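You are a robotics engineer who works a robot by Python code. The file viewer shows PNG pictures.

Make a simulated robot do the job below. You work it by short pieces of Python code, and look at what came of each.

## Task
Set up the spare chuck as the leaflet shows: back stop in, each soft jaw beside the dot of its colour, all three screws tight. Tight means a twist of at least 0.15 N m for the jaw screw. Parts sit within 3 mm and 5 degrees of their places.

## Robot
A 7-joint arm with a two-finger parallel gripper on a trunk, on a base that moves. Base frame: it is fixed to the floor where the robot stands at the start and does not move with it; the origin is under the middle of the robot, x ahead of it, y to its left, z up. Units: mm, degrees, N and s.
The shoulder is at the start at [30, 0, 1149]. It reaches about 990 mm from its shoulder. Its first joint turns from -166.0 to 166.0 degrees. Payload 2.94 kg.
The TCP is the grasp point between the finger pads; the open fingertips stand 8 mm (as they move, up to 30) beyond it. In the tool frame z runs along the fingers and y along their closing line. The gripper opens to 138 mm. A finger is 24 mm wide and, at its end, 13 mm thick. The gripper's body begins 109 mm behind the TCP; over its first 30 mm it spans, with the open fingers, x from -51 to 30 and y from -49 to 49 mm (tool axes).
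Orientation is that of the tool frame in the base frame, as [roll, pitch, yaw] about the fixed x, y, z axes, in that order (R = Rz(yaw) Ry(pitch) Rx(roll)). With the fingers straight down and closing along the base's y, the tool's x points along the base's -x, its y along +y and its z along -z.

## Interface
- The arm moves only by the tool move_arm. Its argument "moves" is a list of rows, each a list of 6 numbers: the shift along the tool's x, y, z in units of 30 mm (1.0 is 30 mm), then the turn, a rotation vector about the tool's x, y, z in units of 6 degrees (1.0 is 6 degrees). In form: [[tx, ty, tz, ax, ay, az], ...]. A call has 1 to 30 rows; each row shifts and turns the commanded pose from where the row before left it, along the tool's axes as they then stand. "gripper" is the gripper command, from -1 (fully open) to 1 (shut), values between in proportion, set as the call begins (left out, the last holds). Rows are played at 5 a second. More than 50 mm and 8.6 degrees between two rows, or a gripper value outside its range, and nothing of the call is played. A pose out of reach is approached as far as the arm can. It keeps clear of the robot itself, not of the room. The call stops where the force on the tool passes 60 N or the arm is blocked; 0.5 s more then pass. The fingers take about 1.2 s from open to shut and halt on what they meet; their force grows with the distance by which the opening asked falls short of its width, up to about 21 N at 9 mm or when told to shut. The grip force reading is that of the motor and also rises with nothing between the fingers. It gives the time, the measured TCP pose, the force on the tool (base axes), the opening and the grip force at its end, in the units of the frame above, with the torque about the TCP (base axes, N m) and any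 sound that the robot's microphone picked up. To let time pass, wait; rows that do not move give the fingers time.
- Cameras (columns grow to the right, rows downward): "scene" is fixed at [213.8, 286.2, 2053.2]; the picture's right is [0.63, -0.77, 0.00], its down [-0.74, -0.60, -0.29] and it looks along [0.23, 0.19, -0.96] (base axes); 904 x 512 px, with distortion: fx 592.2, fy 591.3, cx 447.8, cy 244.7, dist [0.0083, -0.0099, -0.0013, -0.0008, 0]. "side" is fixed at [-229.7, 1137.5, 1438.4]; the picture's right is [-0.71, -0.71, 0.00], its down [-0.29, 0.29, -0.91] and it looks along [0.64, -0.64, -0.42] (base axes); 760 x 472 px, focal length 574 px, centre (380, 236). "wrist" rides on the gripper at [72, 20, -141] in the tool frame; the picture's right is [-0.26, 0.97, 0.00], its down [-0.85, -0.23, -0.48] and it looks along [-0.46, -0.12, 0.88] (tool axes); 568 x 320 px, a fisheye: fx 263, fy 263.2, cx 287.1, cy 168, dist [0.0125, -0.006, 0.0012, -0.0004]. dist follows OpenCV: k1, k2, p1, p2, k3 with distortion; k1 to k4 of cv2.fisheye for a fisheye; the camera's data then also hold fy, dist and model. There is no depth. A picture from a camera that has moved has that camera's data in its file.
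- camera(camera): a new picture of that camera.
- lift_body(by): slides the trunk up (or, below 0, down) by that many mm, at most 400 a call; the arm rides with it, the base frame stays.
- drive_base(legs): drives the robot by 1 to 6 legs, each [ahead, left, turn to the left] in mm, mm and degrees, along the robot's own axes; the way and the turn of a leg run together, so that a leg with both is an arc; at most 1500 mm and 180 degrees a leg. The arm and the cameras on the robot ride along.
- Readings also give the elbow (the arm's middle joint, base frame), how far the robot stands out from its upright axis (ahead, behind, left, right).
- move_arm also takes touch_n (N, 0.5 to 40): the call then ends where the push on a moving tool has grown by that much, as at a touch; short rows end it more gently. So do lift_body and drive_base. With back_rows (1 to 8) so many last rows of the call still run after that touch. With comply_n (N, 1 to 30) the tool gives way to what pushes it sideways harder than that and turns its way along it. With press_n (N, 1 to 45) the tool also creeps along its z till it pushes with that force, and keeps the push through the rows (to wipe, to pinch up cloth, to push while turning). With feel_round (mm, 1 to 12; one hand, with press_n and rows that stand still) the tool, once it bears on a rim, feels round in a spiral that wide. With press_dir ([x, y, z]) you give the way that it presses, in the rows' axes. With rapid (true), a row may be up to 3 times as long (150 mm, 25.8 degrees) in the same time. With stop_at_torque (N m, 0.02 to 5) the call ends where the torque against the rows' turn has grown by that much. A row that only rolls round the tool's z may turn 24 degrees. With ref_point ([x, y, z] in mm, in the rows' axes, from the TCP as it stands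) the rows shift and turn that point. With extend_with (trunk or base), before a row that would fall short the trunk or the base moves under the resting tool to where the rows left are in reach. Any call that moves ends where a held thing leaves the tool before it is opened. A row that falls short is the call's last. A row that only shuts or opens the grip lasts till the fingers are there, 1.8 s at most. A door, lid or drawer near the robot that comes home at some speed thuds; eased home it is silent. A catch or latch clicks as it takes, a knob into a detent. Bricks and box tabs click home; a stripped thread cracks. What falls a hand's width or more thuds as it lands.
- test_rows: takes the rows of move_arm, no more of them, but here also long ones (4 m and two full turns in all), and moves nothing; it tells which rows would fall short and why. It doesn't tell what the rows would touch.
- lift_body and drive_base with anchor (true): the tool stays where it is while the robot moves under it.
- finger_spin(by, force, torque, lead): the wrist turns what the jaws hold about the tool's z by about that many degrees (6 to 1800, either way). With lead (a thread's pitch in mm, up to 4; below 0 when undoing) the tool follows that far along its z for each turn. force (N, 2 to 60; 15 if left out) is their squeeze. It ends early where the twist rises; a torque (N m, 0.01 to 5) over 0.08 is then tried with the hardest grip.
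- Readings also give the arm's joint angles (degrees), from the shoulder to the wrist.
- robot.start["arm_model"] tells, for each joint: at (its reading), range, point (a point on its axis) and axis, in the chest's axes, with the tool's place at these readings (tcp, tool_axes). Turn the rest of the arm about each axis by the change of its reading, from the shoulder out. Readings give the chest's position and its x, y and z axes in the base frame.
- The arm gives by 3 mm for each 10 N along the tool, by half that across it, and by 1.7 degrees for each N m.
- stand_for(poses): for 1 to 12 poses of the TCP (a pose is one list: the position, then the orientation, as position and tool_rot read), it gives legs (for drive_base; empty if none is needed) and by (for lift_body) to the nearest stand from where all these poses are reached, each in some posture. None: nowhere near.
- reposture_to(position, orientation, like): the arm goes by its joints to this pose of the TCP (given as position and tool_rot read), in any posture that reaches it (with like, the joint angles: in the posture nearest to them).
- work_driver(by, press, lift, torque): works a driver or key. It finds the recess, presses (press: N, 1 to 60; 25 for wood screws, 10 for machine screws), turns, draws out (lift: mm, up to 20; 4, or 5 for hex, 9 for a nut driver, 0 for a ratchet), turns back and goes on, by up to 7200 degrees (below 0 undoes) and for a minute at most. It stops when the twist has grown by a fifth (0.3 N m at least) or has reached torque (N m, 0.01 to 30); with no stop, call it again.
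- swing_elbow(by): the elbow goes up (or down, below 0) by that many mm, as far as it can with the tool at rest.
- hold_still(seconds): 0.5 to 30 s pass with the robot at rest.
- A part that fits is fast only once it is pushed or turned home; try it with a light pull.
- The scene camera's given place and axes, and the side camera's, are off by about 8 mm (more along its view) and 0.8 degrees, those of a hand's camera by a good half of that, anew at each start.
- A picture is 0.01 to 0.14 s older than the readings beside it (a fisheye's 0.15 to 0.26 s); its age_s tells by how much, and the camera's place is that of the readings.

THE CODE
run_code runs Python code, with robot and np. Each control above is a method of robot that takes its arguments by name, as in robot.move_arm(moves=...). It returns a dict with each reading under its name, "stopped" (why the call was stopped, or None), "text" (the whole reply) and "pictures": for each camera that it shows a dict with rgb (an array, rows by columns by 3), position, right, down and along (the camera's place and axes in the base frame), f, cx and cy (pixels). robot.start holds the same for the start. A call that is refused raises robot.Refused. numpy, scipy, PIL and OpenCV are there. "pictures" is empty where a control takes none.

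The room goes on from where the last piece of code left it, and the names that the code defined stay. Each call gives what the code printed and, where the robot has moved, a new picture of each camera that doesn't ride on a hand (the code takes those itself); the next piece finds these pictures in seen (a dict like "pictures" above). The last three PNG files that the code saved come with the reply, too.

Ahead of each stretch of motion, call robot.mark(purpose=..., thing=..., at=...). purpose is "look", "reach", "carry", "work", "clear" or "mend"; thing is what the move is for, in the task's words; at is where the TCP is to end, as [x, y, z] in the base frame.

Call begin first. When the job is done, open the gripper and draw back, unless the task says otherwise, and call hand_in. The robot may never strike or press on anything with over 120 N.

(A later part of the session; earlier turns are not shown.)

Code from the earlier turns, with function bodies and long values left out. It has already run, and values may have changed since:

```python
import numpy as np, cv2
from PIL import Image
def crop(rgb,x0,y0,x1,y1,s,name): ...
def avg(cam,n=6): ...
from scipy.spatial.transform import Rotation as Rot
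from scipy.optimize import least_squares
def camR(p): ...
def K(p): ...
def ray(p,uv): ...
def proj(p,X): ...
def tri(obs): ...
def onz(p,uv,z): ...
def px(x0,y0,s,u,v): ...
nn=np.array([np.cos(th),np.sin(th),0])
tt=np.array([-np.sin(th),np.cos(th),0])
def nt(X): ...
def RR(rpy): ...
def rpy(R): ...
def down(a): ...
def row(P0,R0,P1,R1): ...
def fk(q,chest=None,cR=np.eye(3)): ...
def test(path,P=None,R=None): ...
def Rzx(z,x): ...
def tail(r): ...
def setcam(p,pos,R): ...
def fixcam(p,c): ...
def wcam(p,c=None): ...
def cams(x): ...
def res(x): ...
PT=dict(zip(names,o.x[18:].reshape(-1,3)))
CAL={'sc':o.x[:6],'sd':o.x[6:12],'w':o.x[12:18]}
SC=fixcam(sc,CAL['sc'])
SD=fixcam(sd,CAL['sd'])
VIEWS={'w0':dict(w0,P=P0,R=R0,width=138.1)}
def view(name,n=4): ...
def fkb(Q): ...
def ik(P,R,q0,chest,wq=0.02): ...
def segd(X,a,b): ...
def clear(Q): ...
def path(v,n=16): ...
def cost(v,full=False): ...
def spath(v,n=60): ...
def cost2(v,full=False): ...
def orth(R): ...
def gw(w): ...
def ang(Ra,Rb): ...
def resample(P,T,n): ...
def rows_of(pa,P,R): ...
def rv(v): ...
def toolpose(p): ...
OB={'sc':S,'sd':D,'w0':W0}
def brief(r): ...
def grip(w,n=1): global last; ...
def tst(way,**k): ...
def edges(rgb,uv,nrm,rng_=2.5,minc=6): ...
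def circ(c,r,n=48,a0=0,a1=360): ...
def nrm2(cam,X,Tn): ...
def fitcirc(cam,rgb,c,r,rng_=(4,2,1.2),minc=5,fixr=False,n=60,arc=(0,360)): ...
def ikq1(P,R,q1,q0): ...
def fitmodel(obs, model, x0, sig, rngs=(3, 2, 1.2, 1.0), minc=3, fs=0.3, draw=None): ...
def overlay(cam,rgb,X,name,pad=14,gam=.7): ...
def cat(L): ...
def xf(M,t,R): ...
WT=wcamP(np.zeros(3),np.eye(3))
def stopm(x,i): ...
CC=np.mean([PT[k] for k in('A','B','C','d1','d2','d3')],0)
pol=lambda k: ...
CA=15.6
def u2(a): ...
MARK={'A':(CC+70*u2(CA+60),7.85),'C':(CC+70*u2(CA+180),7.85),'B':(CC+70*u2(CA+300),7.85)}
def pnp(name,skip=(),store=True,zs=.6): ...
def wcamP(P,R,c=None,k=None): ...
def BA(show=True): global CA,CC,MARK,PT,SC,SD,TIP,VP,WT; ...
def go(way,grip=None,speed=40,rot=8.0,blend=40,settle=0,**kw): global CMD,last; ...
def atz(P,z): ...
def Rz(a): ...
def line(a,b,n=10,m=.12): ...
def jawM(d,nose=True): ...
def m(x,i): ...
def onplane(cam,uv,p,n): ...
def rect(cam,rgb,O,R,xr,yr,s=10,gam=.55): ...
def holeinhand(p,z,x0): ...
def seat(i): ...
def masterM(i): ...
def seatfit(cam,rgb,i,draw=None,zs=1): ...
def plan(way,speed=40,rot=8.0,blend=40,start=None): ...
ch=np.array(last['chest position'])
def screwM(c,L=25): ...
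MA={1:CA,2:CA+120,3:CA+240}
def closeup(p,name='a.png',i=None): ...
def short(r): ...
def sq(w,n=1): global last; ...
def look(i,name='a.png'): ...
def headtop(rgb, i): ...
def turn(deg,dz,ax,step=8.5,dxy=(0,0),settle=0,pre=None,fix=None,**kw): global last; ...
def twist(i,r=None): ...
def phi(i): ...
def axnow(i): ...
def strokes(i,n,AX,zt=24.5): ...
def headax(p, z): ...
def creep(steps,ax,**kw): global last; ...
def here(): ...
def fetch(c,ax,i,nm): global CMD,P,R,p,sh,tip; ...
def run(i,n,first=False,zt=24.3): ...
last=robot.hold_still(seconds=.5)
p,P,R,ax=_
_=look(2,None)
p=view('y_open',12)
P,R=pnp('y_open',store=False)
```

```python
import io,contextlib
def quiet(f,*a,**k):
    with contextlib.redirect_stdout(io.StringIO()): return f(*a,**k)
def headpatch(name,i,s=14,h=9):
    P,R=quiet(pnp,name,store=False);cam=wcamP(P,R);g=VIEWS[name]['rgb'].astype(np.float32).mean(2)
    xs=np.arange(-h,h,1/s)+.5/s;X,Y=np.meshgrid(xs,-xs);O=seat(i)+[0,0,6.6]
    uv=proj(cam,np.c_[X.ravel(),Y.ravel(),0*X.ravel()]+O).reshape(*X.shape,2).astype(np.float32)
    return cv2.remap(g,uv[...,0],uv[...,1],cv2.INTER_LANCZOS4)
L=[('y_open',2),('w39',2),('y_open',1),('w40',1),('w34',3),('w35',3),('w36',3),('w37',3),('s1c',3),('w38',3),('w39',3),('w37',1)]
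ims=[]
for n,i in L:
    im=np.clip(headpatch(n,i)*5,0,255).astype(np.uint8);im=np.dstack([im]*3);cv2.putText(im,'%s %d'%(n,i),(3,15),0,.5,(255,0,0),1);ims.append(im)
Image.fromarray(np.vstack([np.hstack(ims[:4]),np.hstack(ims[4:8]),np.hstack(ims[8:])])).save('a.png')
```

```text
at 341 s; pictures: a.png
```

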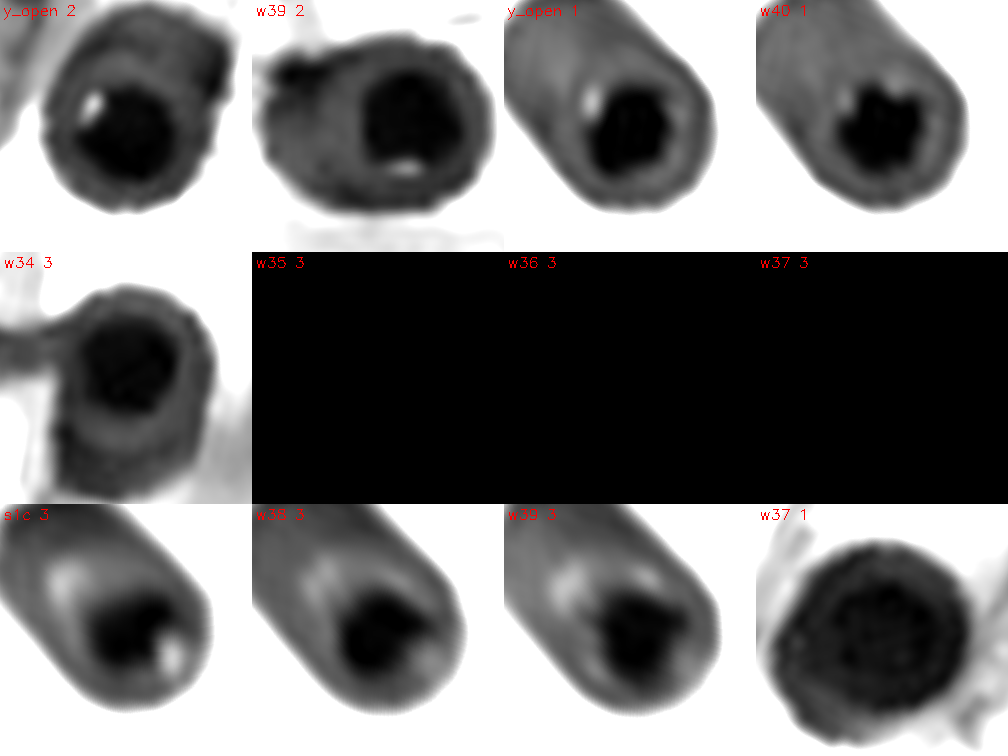

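```python
from scipy.ndimage import gaussian_filter
def hexfit(name,i,zt=7.5,cam=None,ap=None,rmax=5.2):
    if cam is None: cam=wcamP(*quiet(pnp,name,store=False))
    g=VIEWS[name]['rgb'].astype(float).mean(2);O=seat(i)+[0,0,zt];c=proj(cam,O);x0,y0=(c-12).astype(int);S=4
    U,V=np.meshgrid(x0+(np.arange(25*S)+.5)/S-.5,y0+(np.arange(25*S)+.5)/S-.5);X=(onz(cam,np.c_[U.ravel(),V.ravel()],O[2])-O)[:,:2].reshape(25*S,25*S,2)
    G=g[y0:y0+25,x0:x0+25];Xp=X.reshape(25,S,25,S,2).mean((1,3))
    w=(G<G[np.hypot(*Xp.T).T<5].min()+4)&(np.hypot(*Xp.T).T<5);c0=Xp[w].mean(0);m=np.linalg.norm(Xp-c0,axis=2)<rmax
    def res(x,a):
        N=np.array([[np.cos(np.radians(a+60*k)),np.sin(np.radians(a+60*k))] for k in range(6)]);d=((X-x[:2])@N.T).max(2)-(x[2] if ap is None else ap)
        M=gaussian_filter(np.clip(d/.2+.5,0,1),abs(x[5])*S).reshape(25,S,25,S).mean((1,3));return (x[4]+(x[3]-x[4])*M-G)[m]
    out=[];x=np.array([*c0,3.3,16,2,.35])
    for a in range(0,60,5):
        o=least_squares(res,x,args=(a,),loss='cauchy',f_scale=2);out.append((o.cost,a,o.x))
    cs=np.array([o[0] for o in out]);h=np.sum(-cs*np.exp(1j*np.radians(6*np.arange(0,60,5))));b=min(out,key=lambda o:o[0])
    print(name,i,'flat normal',round(np.degrees(np.angle(h))/6%60,1),'cost',round(cs.min()),round(cs.max()),'fit',b[2]);return b[2],proj(cam,O+np.r_[b[2][:2],0]),cam
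HF={}
for n,i in [('y_open',2),('w41',2),('w39',2),('y_open',1),('w40',1),('w34',3),('s1c',3),('w38',3),('w39',3)]: HF[n,i]=hexfit(n,i)
ims=[]
Rk=np.c_[tt,-nn,[0,0,1]]
KO=545*nn+736*tt+[0,0,899]
for n in ['w20','w21','s2a','w39','s1c']:
    p=VIEWS[n];cam=wcamP(*toolpose(p));ims.append(rect(cam,p['rgb'],KO,Rk,(-25,105),(-50,20),s=5))
ims.append(rect(SD,avg('side',8)['rgb'],KO,Rk,(-25,105),(-50,20),s=5))
Image.fromarray(np.vstack([np.hstack(ims[:2]),np.hstack(ims[2:4]),np.hstack(ims[4:])])).save('a.png')
```

```text
y_open 2 flat normal 33.3 cost 208 213 fit [ 0.56 -0.43  3.3  15.36  0.8   0.72]
w41 2 flat normal 32.7 cost 212 220 fit [ 0.52 -0.42  3.27 15.05  0.82  0.7 ]
w39 2 flat normal 8.9 cost 155 168 fit [ 1.97  0.35  3.5  14.43  1.09  0.6 ]
y_open 1 flat normal 50.2 cost 141 153 fit [-0.71  0.37  2.84 18.23  0.33  0.24]
w40 1 flat normal 39.2 cost 127 134 fit [-0.58  0.26  2.9  18.21  0.35  0.37]
w34 3 flat normal 12.8 cost 136 147 fit [-0.1   0.34  3.37 14.96  1.51  0.64]
s1c 3 flat normal 57.7 cost 151 156 fit [-0.34  0.15  2.7  20.    0.85  0.51]
w38 3 flat normal 5.3 cost 110 119 fit [-0.52  0.16  3.04 21.42  0.76  0.45]
w39 3 flat normal 18.1 cost 136 140 fit [ 0.    0.23  2.87 19.8   0.79  0.4 ]
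at 341 s; pictures: a.png
```

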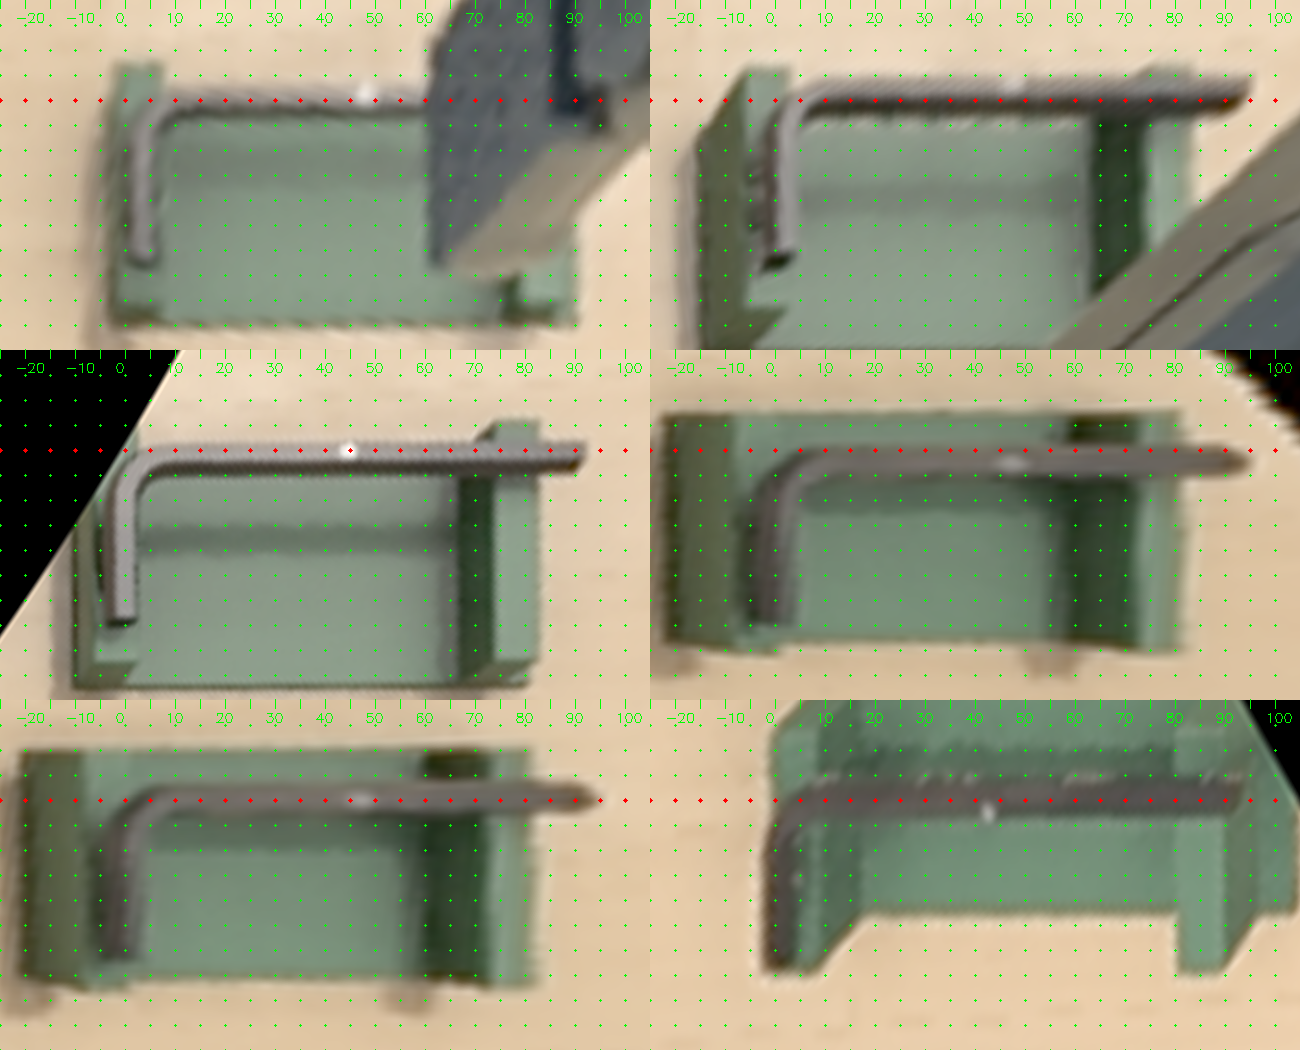

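```python
p=VIEWS['y_open']
Rx_=np.c_[[0,1,0],[0,0,1],[1,0,0]]
a=rect(WT,p['rgb'],np.array([12.,0,0]),Rx_,(-45,45),(-70,40),s=8,gam=.8)
# side camera, in the plane of the near finger's back
sdi=avg('side',10)['rgb']
b=rect(SD,sdi,P+R@np.array([0,-20.,0]),np.c_[R[:,0],R[:,2],R[:,1]],(-35,35),(-70,40),s=8,gam=.8)
Image.fromarray(np.hstack([a,b])).save('a.png')
print(R, R.T@np.array(SD['along']))
print({k:v for k,v in PT.items()}); print({k:list(v) for k,v in OB.items()})
crop(VIEWS['s2a']['rgb'],0,0,568,320,3,'b.png')
```

```text
[[ 0.23  0.97  0.  ]
 [ 0.97 -0.23  0.01]
 [ 0.01 -0.   -1.  ]] [-0.48  0.77  0.42]
{'A': array([552.71, 611.48, 971.97]), 'B': array([585.51, 494.88, 971.96]), 'C': array([468.26, 524.79, 972.04]), 'bfl': array([596.05, 667.92, 898.65]), 'bfr': array([651.85, 470.24, 898.65]), 'bnl': array([419.14, 617.64, 898.64]), 'bnr': array([474.67, 419.71, 898.6 ]), 'bore': array([534.82, 543.31, 971.52]), 'cB': array([1079.57,  113.37,  878.62]), 'cL': array([ 149.73, 1142.88,  878.6 ]), 'cR': array([487.26, -54.8 , 878.6 ]), 'd1': array([622.84, 535.08, 972.14]), 'd2': array([499.21, 623.77, 971.91]), 'd3': array([484.39, 472.31, 971.92]), 'h1': array([613.73, 565.65, 982.07]), 'h2': array([476.52, 600.56, 982.05]), 'h3': array([514.58, 464.55, 982.03]), 'j1': array([842.88, 432.63, 924.71]), 'j1h': array([860.72, 404.72, 902.38]), 'j2': array([720.61, 385.32, 924.74]), 'j2h': array([739.16, 357.55, 902.39]), 'j3': array([876.39, 292.09, 924.76]), 'j3h': array([909.38, 299.19, 902.37]), 'knob': array([611.83, 101.45, 915.41]), 'kshort': array([359.84, 863.93, 898.64]), 'ktip': array([304.24, 943.05, 899.4 ]), 'lBL': array([585.44, 906.92, 885.9 ]), 'lBR': array([705.31, 505.66, 883.65]), 'lTL': array([ 730.09,  950.57, 1144.36]), 'lTR': array([ 847.93,  547.3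 , 1145.7 ]), 'r1': array([476.18, 970.9 , 885.24]), 'r2': array([518.01, 822.91, 885.29]), 's1': array([486.59, 936.58, 914.76]), 's2': array([497.77, 896.48, 914.78]), 's3': array([509.19, 856.25, 914.79])}
{'sc': ['bore', 'h1', 'h2', 'h3', 'd1', 'd2', 'd3', 'A', 'B', 'C', 'bnl', 'bnr', 'bfl', 'knob', 'j1', 'j2', 'j3', 'j3h', 's1', 's2', 's3', 'r1', 'r2', 'ktip', 'kshort', 'cR', 'cL', 'cB', 'lTR', 'lBL', 'j1h', 'j2h', 'bfr', 'lBR'], 'sd': ['bore', 'h1', 'h2', 'h3', 'd2', 'd3', 'd1', 'A', 'B', 'C', 'bnl', 'bnr', 'bfl', 'knob', 'j1', 'j2', 'j3', 'j3h', 's1', 's2', 's3', 'r1', 'r2', 'ktip', 'kshort', 'cR', 'cB', 'lTR', 'lBL', 'lTL'], 'w0': ['bore', 'd3', 'd1', 'B', 'C', 'bnl', 'bnr', 's1', 's2', 'ktip', 'r1', 'lTL', 'cR', 'knob', 'cL'], 'w1': ['d3', 'd1', 'd2', 'A', 'B', 'C', 'bnl', 'bnr', 'bfl', 'h2', 'h3', 'h1', 'j2', 'j1', 'knob', 'ktip', 'r1', 's1'], 'w2': ['j2', 'j1', 'j3', 'j2h', 'j1h', 'bfr', 'lBR', 'knob', 'cR'], 'w5': ['A', 'B', 'C', 'd1', 'd2', 'd3', 'bore', 'h1', 'h2', 'h3', 'cR', 'bnr', 'j1', 'r2', 's3'], 'w3': ['knob', 'cR', 'j2', 'j1', 'j2h', 'j1h'], 'w4': ['cR', 'j2', 'j1', 'j3', 'j2h', 'j1h', 'bfr'], 'w6': ['A', 'C', 'd2', 'd3', 'bnr', 'bnl', 'h3', 'h2', 'h1', 'j2', 'j3', 'r2', 's3', 's2', 's1', 'lBL', 'cB'], 'w7': ['A', 'C', 'd2', 'd3', 'bnr', 'bnl', 'h3', 'h2', 'h1', 'j2', 'j3', 'r2', 's3', 's2', 's1', 'lBL', 'cB'], 'w8': ['j2', 'j2h', 'j1', 'j1h', 'bfr', 'bnr', 'lBR'], 'w10': ['A', 'B', 'd2', 'bnl', 'bfl'], 'w12': ['j3', 'j3h', 'j1', 'j1h', 'cB'], 'w14': ['C', 'B', 'd1', 'd2', 'h1', 'bfr', 'j1', 'lBR'], 'w18': ['C', 'B', 'd1', 'bfl', 'bfr', 'r2', 's3', 's2', 's1', 'lBL', 'lBR'], 'w20': ['A', 'C', 'd2', 's1', 's2', 's3', 'r1', 'r2', 'bnl', 'cL', 'kshort'], 'w21': ['s3', 's2', 's1', 'r2', 'lBL', 'ktip', 'kshort'], 'w23': ['A', 'B', 'd1'], 's2a': ['s2', 'r2',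 'lBL', 'ktip', 'kshort'], 's2c': ['A', 'C', 'B', 'd1', 'd2', 'bfr', 'r2', 's1', 'lBR', 'lTR', 'lBL'], 's1a': ['s1', 'r2', 'r1', 'bnl', 'bfl', 'lBR'], 's1c': ['C', 'd3']}
at 341 s; pictures: a.png, b.png
```

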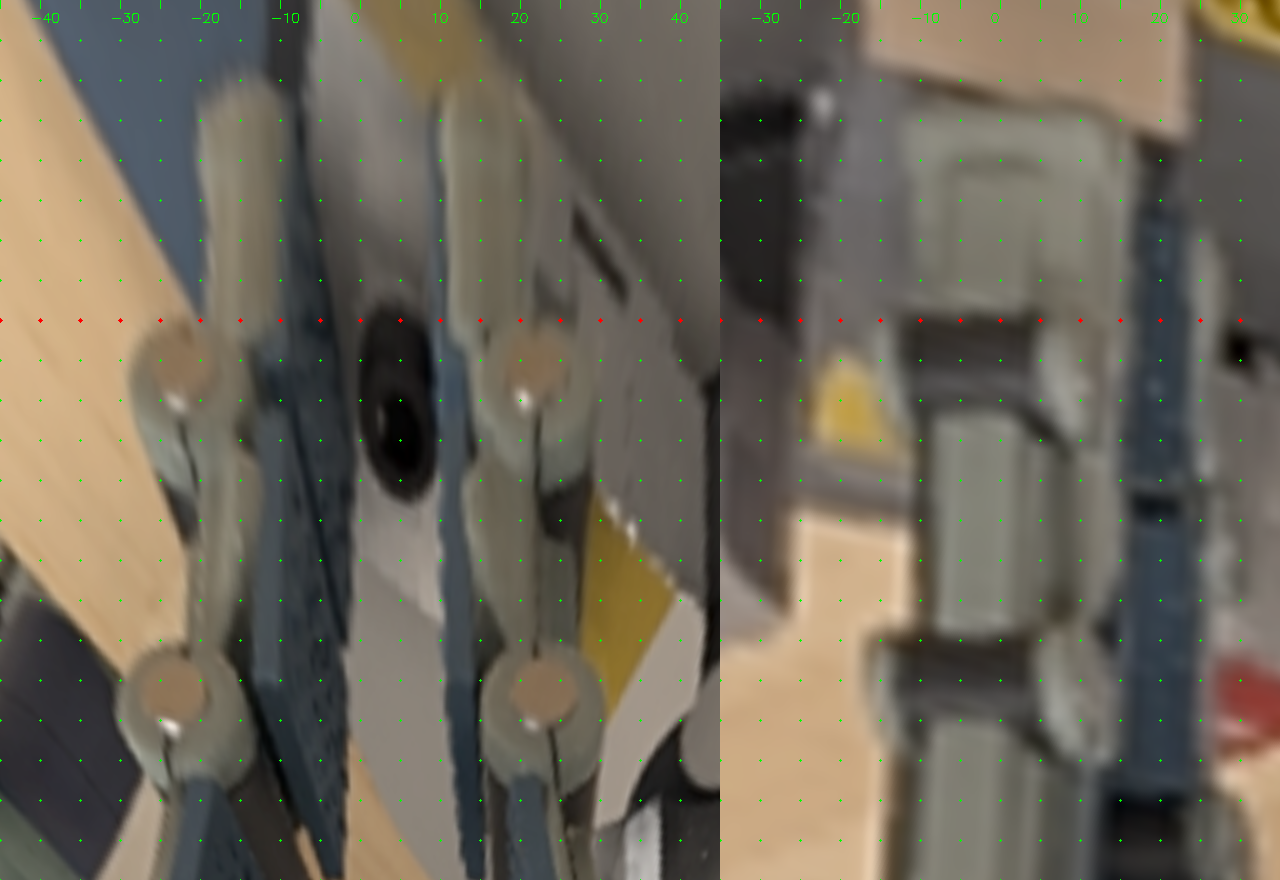

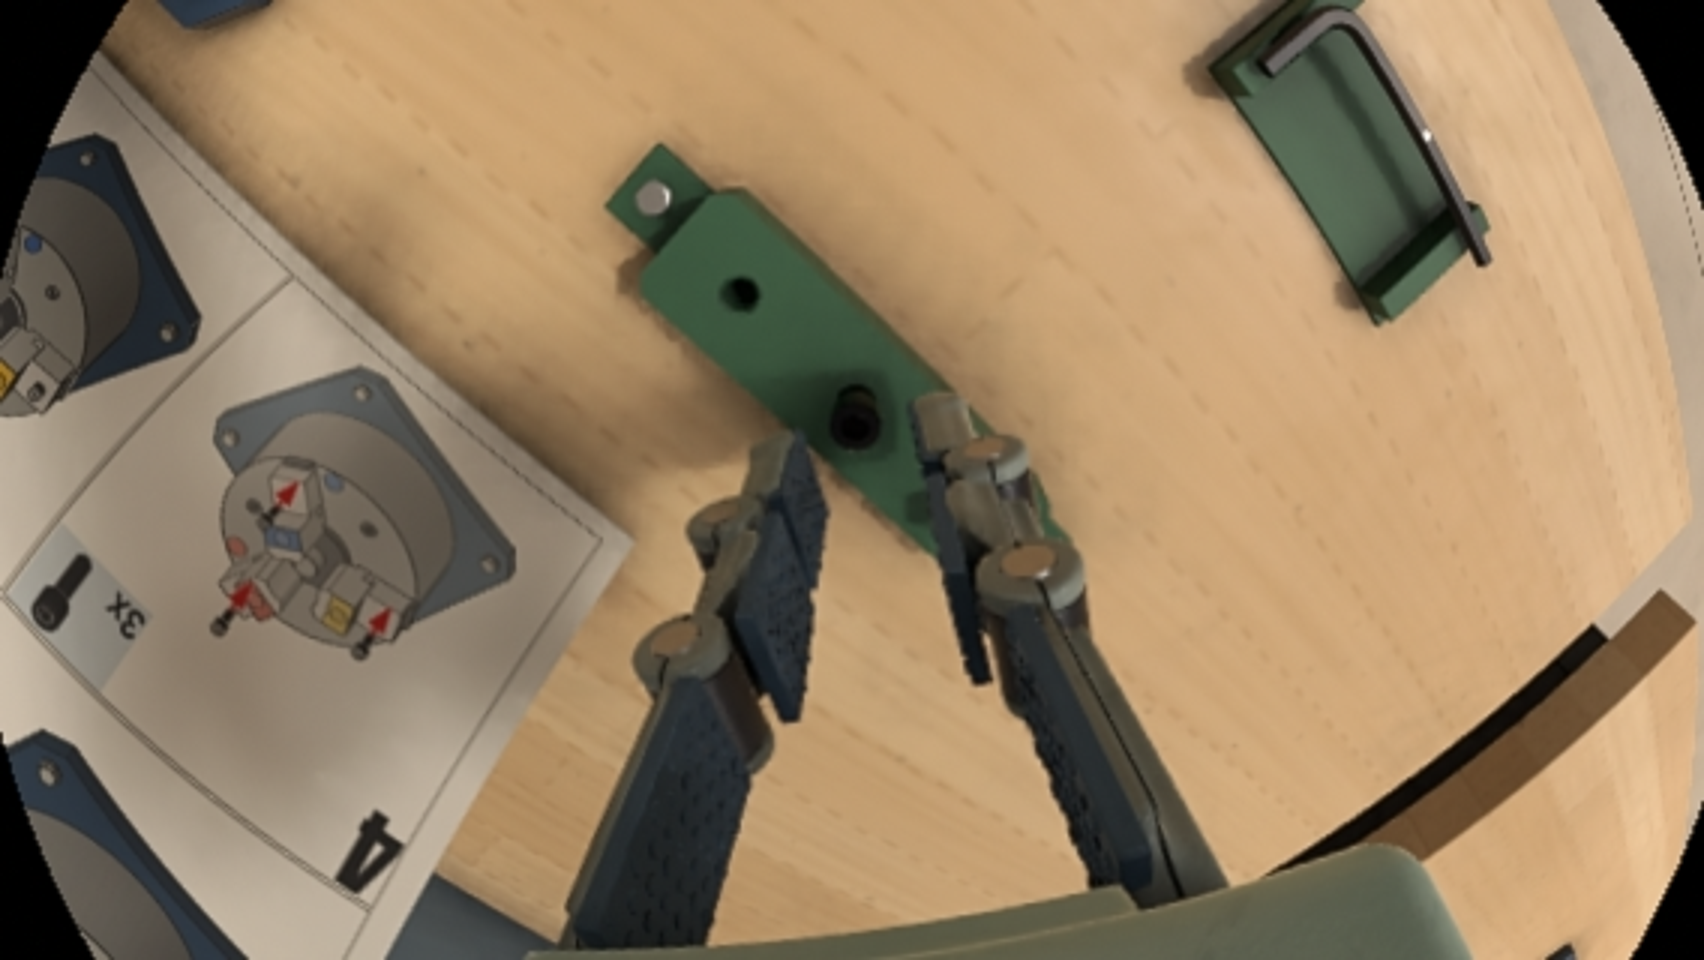

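```python
import copy
SAVE=dict(CAL=copy.deepcopy(CAL),SC=SC,SD=SD,WT=WT,CC=CC.copy(),CA=CA,MARK=dict(MARK),PT=dict(PT))
quiet(BA,False);print(CC,CA,CAL['w'],SAVE['CAL']['w'],PT['ktip'],PT['kshort'])
# key frame: origin at the corner of the two legs' axes, x along the long leg, y along the short leg (z = x cross y, points down on the rest)
def keyedges(K,Rk,campos,LL=91,LS=33,lo=(11,None),ends=True,af=6.):
    c=Rk.T@(np.array(campos)-K);r=af/np.sqrt(3);L=[];A=np.radians(np.arange(0,360,60))
    for ax,ot,a,b,n in ((0,1,lo[0],lo[1] or LL-1,22),(1,0,11,LS-1,9)):
        V=np.zeros((6,3));V[:,ot]=r*np.cos(A);V[:,2]=r*np.sin(A);e=np.eye(3)[ax];s=np.cross(e,c);w=V@s
        for k in (w.argmax(),w.argmin()): L.append(line(V[k]+a*e,V[k]+b*e,n,0))
        if ends and (ax==1 or lo[1] is None):
            E=(LL,LS)[ax];cp=c-e*c[ax];sg=-1 if c[ax]>E else 1
            for k in range(6):
                m=(V[k]+V[(k+1)%6])/2
                if sg*m@cp/np.linalg.norm(cp)>1.2: L.append(line(V[k]+E*e,V[(k+1)%6]+E*e,3,.25))
    X,T=cat(L);return X@Rk.T+K,T@Rk.T
RK0=np.c_[tt,nn,[0,0,-1.]]
KV=[(wcamP(*VP[n]),VIEWS[n]['rgb']) for n in ('s2a','w21','w20')]+[(wcamP(*quiet(pnp,n,store=False)),VIEWS[n]['rgb']) for n in ('w39','w38','s1c')]+[(SD,sdi)]
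def km(x,i): return keyedges(x[:3],RK0@rv(x[3:6]),KV[i][0]['position'],x[6],x[7],lo=(11,55 if i==2 else None))
xk=fitmodel(KV,km,np.r_[KO+2*tt,0,0,0,90,33],[3,3,3,.2,.2,3,3,3],rngs=(2.5,2,1.5,1.2),draw=['a.png','b.png',None,None,None,None,'c.png'])
print(nt(xk[:3]))
```

```text
[535.43 543.73 972.11] 15.663828157007694 [ 5.    0.85 -0.48  0.08 -0.11 -0.16] [ 4.95  0.9  -0.52  0.1  -0.11 -0.19] [304.84 943.16 899.49] [360.1  863.97 898.9 ]
fit [329.28 855.45 898.3    0.04   0.12  -0.27  91.04  32.35] sg [0.09 0.07 0.09 0.18 0.09 0.08 0.14 0.11] n 428 med 0.22 inl 0.74
a.png origin 404 0 scale 10
b.png origin 388 192 scale 12
c.png origin 155 393 scale 13
[545.91 736.34 898.3 ]
at 341 s; pictures: a.png, b.png, c.png
```

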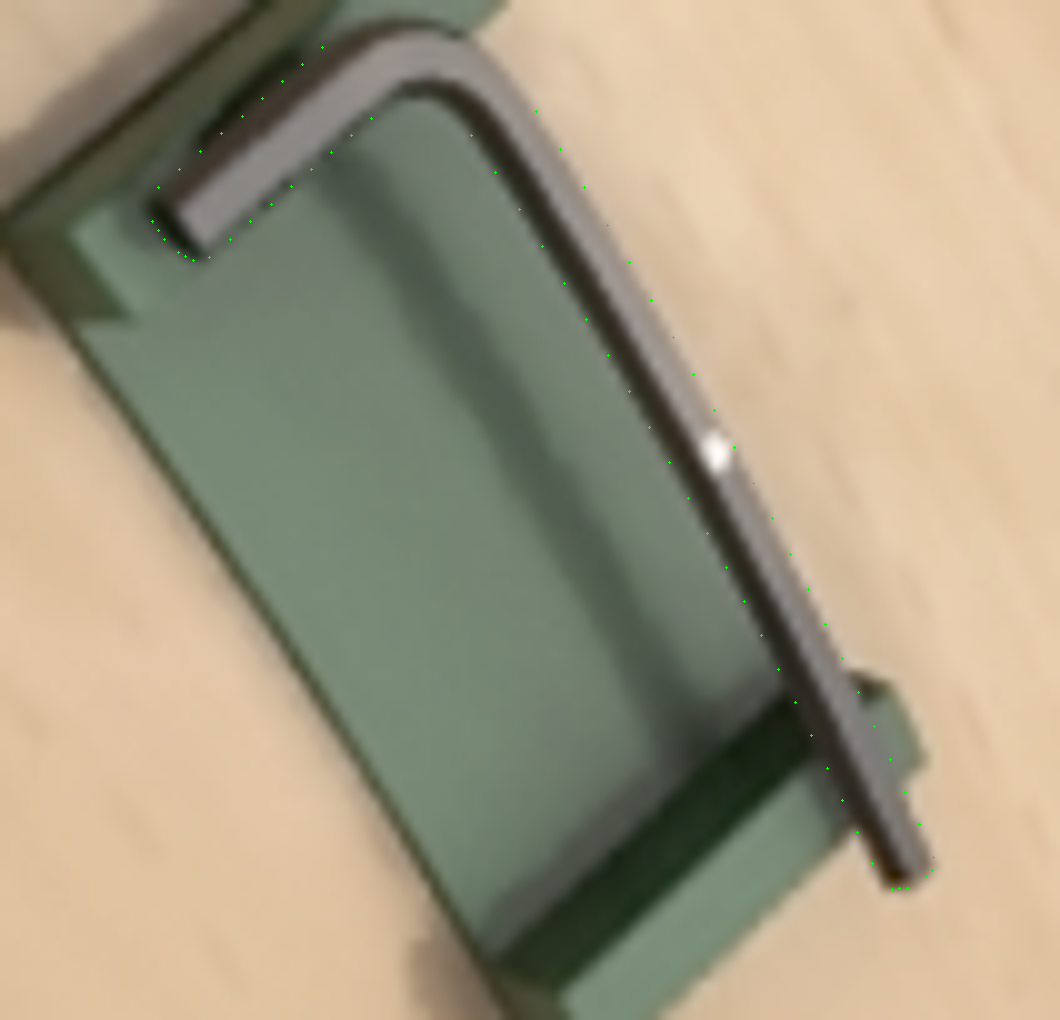

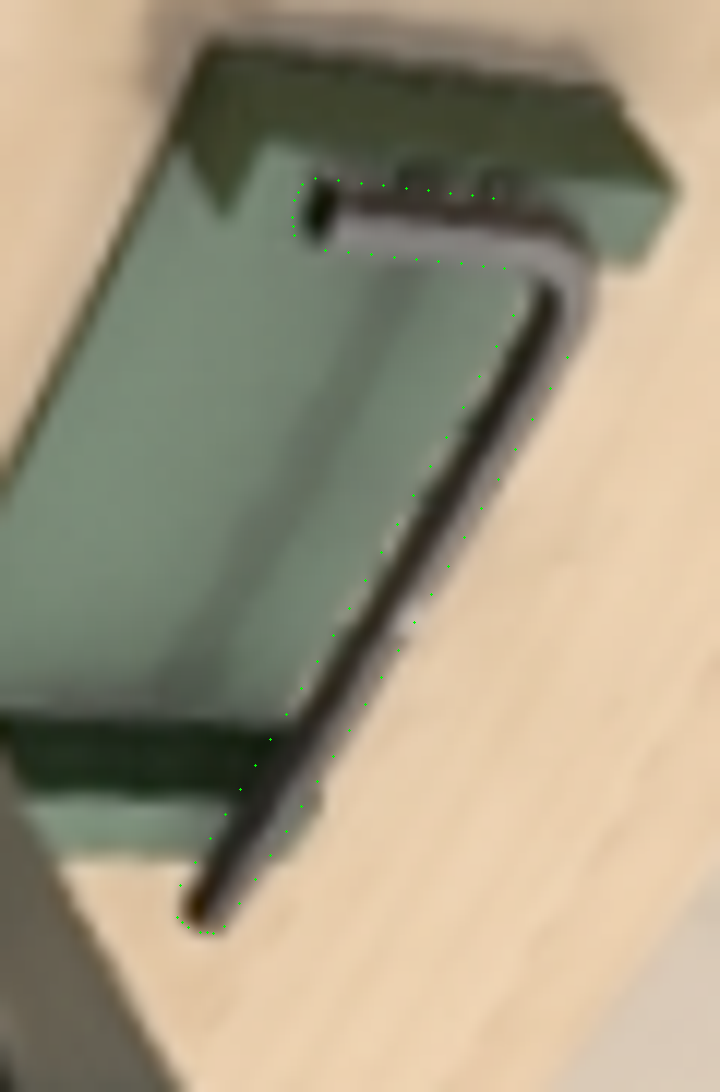

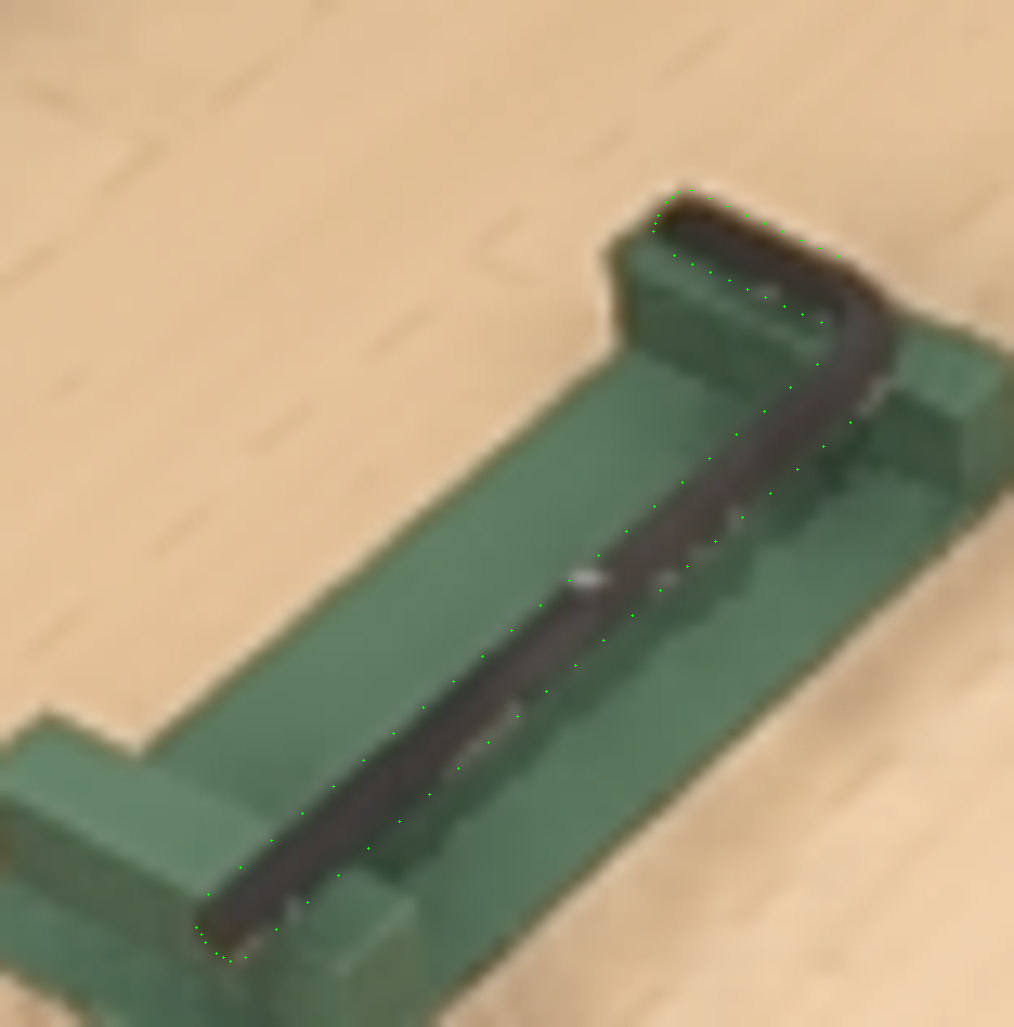

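```python
ZZ=np.array([0,0,1.]);c30,s30=np.cos(np.radians(30)),.5
K0=xk[:3].copy();RK=RK0@rv([0,0,xk[5]]);kt,kn=RK[:,0],RK[:,1]
LG=50.;ZG=19.0
Rg=Rzx(kn*s30-ZZ*c30,-kt);Pg=K0+LG*kt-Rg[:,2]*ZG
KT=Rg.T@(K0-Pg);RKT=Rg.T@RK;print(KT,RKT)
def Rkey(psi): x=u2(psi-90);return np.c_[x,-ZZ,np.cross(x,-ZZ)]
def work(i,psi,h,tipxy=None):
    Rw=Rkey(psi)@RKT.T;tip=KT+RKT[:,1]*32.4;return (seat(i) if tipxy is None else tipxy)+[0,0,7.5+h]-Rw@tip,Rw
q0=np.array(last['joint angles'])
def best(Pw,Rw,q7):
    out=[]
    for q3 in (-50,-25,0,25,50):
        w=Pw-272*Rw[:,2]-ch;q,e=ik(Pw,Rw,np.array([-np.degrees(np.arctan2(w[1],w[0]-30))-q3*.7,30,q3,110,0,50,q7]),ch)
        out.append((e,q,clear(q)[0][0]))
    return out
for e,q,c in best(Pg,Rg,-130): print('pick',round(e,1),q.round(),round(c))
for i,ps in ((2,(-25,-40,-60,-90,-120)),(3,(-35,-50,-70,-100,-130)),(1,(-20,0,30,60,80))):
    for psi in ps:
        Pw,Rw=work(i,psi,-3);o=best(Pw,Rw,-130);e,q,c=o[2];print(i,psi,'wrist',(Pw-272*Rw[:,2]).round(),round(e,1),q.round(),round(c),'| errs',[round(k[0]) for k in o],[round(k[2]) for k in o])
```

```text
[50. -0. 19.] [[-1.    0.   -0.  ]
 [-0.   -0.87  0.5 ]
 [-0.    0.5   0.87]]
pick 0.0 [-113.   43.  -53.  124.   40.   12.  -70.] -12
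pick 0.0 [-112.   43.  -52.  124.   38.   12.  -68.] -11
pick 0.0 [-112.   42.  -52.  124.   37.   12.  -67.] -10
pick 0.0 [-112.   42.  -52.  124.   35.   12.  -66.] -10
pick 0.0 [-112.   42.  -51.  124.   34.   11.  -64.] -9
2 -25 wrist [ 227.  662. 1183.] 6.3 [ -39.   11.    2.  147.  -99.   54. -116.] 46 | errs [6, 6, 6, 6, 6] [40, 43, 46, 48, 51]
2 -40 wrist [ 252.  725. 1183.] 0.0 [ -53.   17.   -8.  138.  -78.   60. -120.] 57 | errs [0, 0, 0, 0, 0] [47, 52, 57, 62, 67]
2 -60 wrist [ 307.  794. 1183.] 0.0 [ -60.   27.  -14.  121.  -55.   69. -126.] 88 | errs [0, 0, 0, 0, 0] [72, 80, 88, 95, 102]
2 -90 wrist [ 427.  853. 1183.] 0.0 [ -54.   41.  -16.   94.  -33.   89. -128.] 112 | errs [0, 0, 0, 0, 0] [98, 105, 112, 118, 124]
2 -120 wrist [ 559.  844. 1183.] 0.0 [ -41.   55.  -15.   66.  -18.  112. -122.] 147 | errs [0, 0, 0, 0, 0] [136, 142, 147, 153, 159]
3 -35 wrist [ 280.  568. 1183.] 5.6 [ -12.   11.    5.  147. -114.   49. -114.] 68 | errs [6, 6, 6, 6, 6] [65, 66, 68, 71, 73]
3 -50 wrist [ 315.  625. 1183.] 0.0 [ -30.   16.   -5.  139.  -89.   55. -119.] 85 | errs [0, 0, 0, 0, 0] [79, 82, 85, 88, 91]
3 -70 wrist [ 382.  684. 1183.] 0.0 [ -41.   26.  -14.  123.  -63.   64. -127.] 121 | errs [0, 0, 0, 0, 0] [109, 115, 121, 125, 130]
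3 -100 wrist [ 510.  721. 1183.] 0.0 [ -38.   41.  -17.   95.  -37.   85. -132.] 140 | errs [0, 0, 0, 0, 0] [129, 135, 140, 146, 151]
3 -130 wrist [ 639.  689. 1183.] 0.0 [ -26.   56.  -16.   64.  -21.  110. -127.] 177 | errs [0, 0, 0, 0, 0] [168, 172, 177, 181, 186]
1 -20 wrist [ 360.  605. 1183.] 0.0 [ -12.   20.    7.  133. -124.   43. -118.] 120 | errs [0, 0, 0, 0, 0] [114, 117, 120, 123, 127]
1 0 wrist [ 362.  516. 1183.] 0.0 [  37.   24.   45.  136. -158.   38. -120.] 163 | errs [0, 0, 0, 0, 0] [116, 151, 163, 180, 193]
1 30 wrist [ 421.  397. 1183.] 0.0 [ 21.  26.   8. 122. 113.  38. -57.] 176 | errs [0, 0, 0, 0, 0] [172, 174, 176, 237, 237]
1 60 wrist [ 532.  323. 1183.] 0.0 [ 28.  40.  12.  95.  68.  56. -36.] 212 | errs [0, 0, 0, 0, 45] [207, 209, 212, 214, 239]
1 80 wrist [ 620.  309. 1183.] 0.0 [ 24.  52.  12.  71.  53.  75. -29.] 230 | errs [0, 0, 0, 0, 83] [225, 228, 230, 233, 245]
at 341 s; pictures: none, as the robot has not moved
```

```python
def ik3(Pw,Rw,q0,q3=0):
    def f(q):
        p,T,_=fkb(q);return np.r_[p[0]+ch-Pw,300*Rot.from_matrix(Rw.T@T[0]).as_rotvec(),(q[2]-q3)*.5]
    o=least_squares(f,np.array(q0,float));return o.x,np.linalg.norm(o.fun[:6])
LG=54.;Pg=K0+LG*kt-Rg[:,2]*ZG;KT=Rg.T@(K0-Pg)
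Ph=Pg-55*Rg[:,2]
for q3 in (-15,0,15,30):
    qh,e=ik3(Ph,Rg,[-70,30,0,115,110,-30,80],q3);qg,e2=ik3(Pg,Rg,qh,q3);print(q3,qh.round(),qg.round(),clear(np.array([qh,qg]))[0])
qh,e=ik3(Ph,Rg,[-70,30,0,115,110,-30,80],10)
qa,e=ik3(atz(P,1080),R,last['joint angles'],-18)
Q=qa+np.linspace(0,1,11)[:,None]*(qh-qa);c,Pq,Tq=clear(Q)
for k in range(11): print(round(c[k]),nt(Pq[k]+Tq[k]@[0,0,30]).round(),'cam',nt(Pq[k]+Tq[k]@[100,25,-150]).round(),Tq[k][:,2])
q=qg
for i,ps in ((2,(-30,-45,-60,-90,-115)),(3,(-100,-70,-40)),(1,(-20,0,30,60))):
    for psi in ps:
        q,e=ik3(*work(i,psi,-3),q,0);print(i,psi,q.round(),round(e,1),clear(q)[0].round())
```

```text
-15 [-86.  22. -15. 125. 128. -25. 193.] [-82.  31. -15. 123. 119. -19. 202.] [15.29 47.09]
0 [-72.  21.   0. 125. 120. -29. 199.] [-69.  30.   0. 123. 108. -25. 209.] [34.47 70.68]
15 [-59.  22.  15. 125. 114. -33. 203.] [-56.  31.  15. 123. 102. -32. 213.] [57.59 93.28]
30 [-46.  24.  30. 125. 109. -39. 207.] [-43.  33.  30. 123.  96. -39. 215.] [ 86.42 112.32]
91 [489. -18. -99.] cam [558.  57.  81.] [ 0.    0.01 -1.  ]
90 [ 520.   76. -112.] cam [578. 108.  85.] [ 0.07  0.19 -0.98]
88 [ 540.  161. -114.] cam [588. 148.  87.] [ 0.13  0.35 -0.93]
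86 [ 551.  234. -112.] cam [589. 177.  84.] [ 0.19  0.47 -0.86]
82 [ 554.  292. -109.] cam [579. 195.  73.] [ 0.25  0.55 -0.8 ]
78 [ 550.  333. -112.] cam [557. 207.  53.] [ 0.32  0.58 -0.75]
74 [ 538.  358. -121.] cam [523. 213.  26.] [ 0.38  0.57 -0.73]
68 [ 517.  368. -138.] cam [477. 215.  -3.] [ 0.43  0.51 -0.74]
62 [ 485.  363. -162.] cam [418. 216. -31.] [ 0.47  0.42 -0.78]
56 [ 443.  345. -188.] cam [351. 215. -54.] [ 0.49  0.29 -0.82]
49 [ 389.  314. -213.] cam [278. 214. -70.] [ 0.48  0.14 -0.87]
2 -30 [ 137. -154.   -0.  146.  111.  117.   99.] 0.0 [114.]
2 -45 [ 133. -150.    0.  135.   97.  119.  108.] 0.0 [111.]
2 -60 [ 132. -145.    0.  122.   87.  124.  117.] 0.0 [114.]
2 -90 [ 137. -133.   -0.   95.   77.  139.  134.] 0.0 [134.]
2 -115 [ 145. -122.   -0.   71.   78.  154.  151.] 0.0 [119.]
3 -100 [ 154. -134.    0.   96.   82.  135.  134.] 0.0 [158.]
3 -70 [ 151. -146.   -0.  124.   95.  121.  116.] 0.0 [144.]
3 -40 [ 160. -154.    0.  146.  124.  116.   98.] 0.0 [136.]
1 -20 [ 162. -150.   -0.  133.  146.  107.  100.] 0.0 [153.]
1 0 [ 177. -150.   -0.  136.  177.  105.   91.] 0.0 [168.]
1 30 [ 195. -145.    0.  122.  218.  103.   74.] 0.0 [194.]
1 60 [ 199. -133.    0.   94.  243.  107.   50.] 0.0 [219.]
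at 341 s; pictures: none, as the robot has not moved
```

```python
qh,e=ik3(Ph,Rg,[-63,22,10,125,-65,32,20],10);print(qh.round(),Ph,Pg)
Pa=atz(P,1085);qa,e=ik3(Pa,R,last['joint angles'],-18)
Q=qa+np.linspace(0,1,11)[:,None]*(qh-qa);c,Pq,Tq=clear(Q);Pq=Pq+ch
for k in range(11): print(round(c[k]),nt(Pq[k]+Tq[k]@[0,0,30]).round(),'cam',nt(Pq[k]+Tq[k]@[100,25,-150]).round(),Tq[k][:,2],round(np.linalg.norm((Pq[k]+Tq[k]@[0,0,30]-CC)[:2])))
q=np.array([24,52,0,71,53,75,-29.])
for i,ps in ((1,(100,80,60,40,20,10,0)),(3,(0,20,40,60,80,100))):
    for psi in ps:
        q,e=ik3(*work(i,psi,-3),q,0);print(i,psi,q.round(),round(e,1),clear(q)[0].round())
```

```text
[-64.  22.  10. 125. -64.  32.  22.] [279.   897.36 962.38] [305.46 904.84 914.75]
90 [ 623.  458. 1055.] cam [ 693.  533. 1236.] [ 0.    0.01 -1.  ] 86
89 [ 619.  474. 1037.] cam [ 661.  584. 1208.] [ 0.03 -0.09 -1.  ] 103
87 [ 617.  493. 1022.] cam [ 621.  626. 1181.] [ 0.08 -0.16 -0.98] 121
85 [ 617.  515. 1010.] cam [ 578.  656. 1157.] [ 0.14 -0.21 -0.97] 141
82 [617. 542. 999.] cam [ 534.  674. 1135.] [ 0.22 -0.24 -0.95] 167
78 [616. 574. 989.] cam [ 494.  682. 1118.] [ 0.3  -0.23 -0.92] 198
73 [612. 612. 979.] cam [ 462.  682. 1104.] [ 0.38 -0.2  -0.9 ] 236
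68 [602. 654. 969.] cam [ 438.  678. 1093.] [ 0.44 -0.14 -0.89] 279
62 [585. 699. 959.] cam [ 423.  676. 1087.] [ 0.48 -0.06 -0.87] 327
56 [559. 745. 948.] cam [ 416.  679. 1082.] [ 0.5   0.04 -0.87] 378
49 [524. 790. 936.] cam [ 412.  690. 1080.] [ 0.48  0.14 -0.87] 432
1 100 [ 14.  71.   0.  33.  54. 103. -25.] 0.0 [214.]
1 80 [ 17.  52.   0.  70.  61.  80. -32.] 0.0 [226.]
1 60 [ 19.  40.   0.  94.  74.  62. -38.] 0.0 [207.]
1 40 [ 17.  30.   0. 114.  96.  47. -47.] 0.0 [185.]
1 20 [ 10.  22.   0. 128. 133.  36. -65.] 0.0 [150.]
1 10 [  4.  19.   0. 133. 158.  34. -78.] 0.0 [131.]
1 0 [ -3.  18.  -0. 136. 185.  34. -92.] 0.0 [118.]
3 0 [ 20.   9.  -0. 150. 153.  41. -80.] 0.0 [75.]
3 20 [ 32.  16.   0. 139. 111.  47. -63.] 0.0 [121.]
3 40 [ 36.  25.   0. 123.  84.  58. -52.] 0.0 [177.]
3 60 [ 34.  35.   0. 104.  66.  70. -46.] 0.0 [205.]
3 80 [ 30.  45.  -0.  85.  55.  85. -44.] 0.0 [223.]
3 100 [ 25.  56.   0.  64.  46. 101. -43.] 0.0 [208.]
at 341 s; pictures: none, as the robot has not moved
```

```python
CMD=[P,R]
go([(atz(P,1045),R),(atz(P+4*u2(MA[2]),1083),R)],speed=25,blend=6)
if not last['stopped']:
    robot.mark(purpose='reach',thing='hex key',at=[float(v) for v in Pg])
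    try:
        last=robot.reposture_to(position=[float(v) for v in Ph],orientation=[float(v) for v in rpy(Rg)],like=[float(v) for v in qh]);brief(last)
        last=robot.hold_still(seconds=.5);p=view('k1',6)
    except robot.Refused as e: print('refused',e)
```

```text
{'stopped': None, 'time_s': 342.3, 'position': [476.0, 610.8, 1083.2], 'tool_rot': [179.9, -0.3, 76.5], 'ft_force': [0.2, 0.2, 0.8], 'ft_torque': [-0.01, 0.01, 0.02], 'gripper_width': 16.1, 'finger_force': 0.1, 'joint angles': [-30.4, 16.4, -18.5, 101.6, 6.1, 62.7, 113.0]} {"joints allow a turn about the tool's z of": [60.0, -300.0]}
rows 4 err [0.67 0.2  0.2 ] 0.2
{'stopped': None, 'time_s': 344.7, 'position': [278.4, 896.7, 962.0], 'tool_rot': [-149.9, -0.3, -74.1], 'ft_force': [1.0, 0.6, -0.1], 'ft_torque': [0.0, 0.03, 0.01], 'gripper_width': 16.1, 'finger_force': 0.2, 'joint angles': [-63.6, 21.8, 10.7, 125.0, -63.8, 32.5, 22.0]} {}
at 345 s; pictures: scene, side, w.png
```

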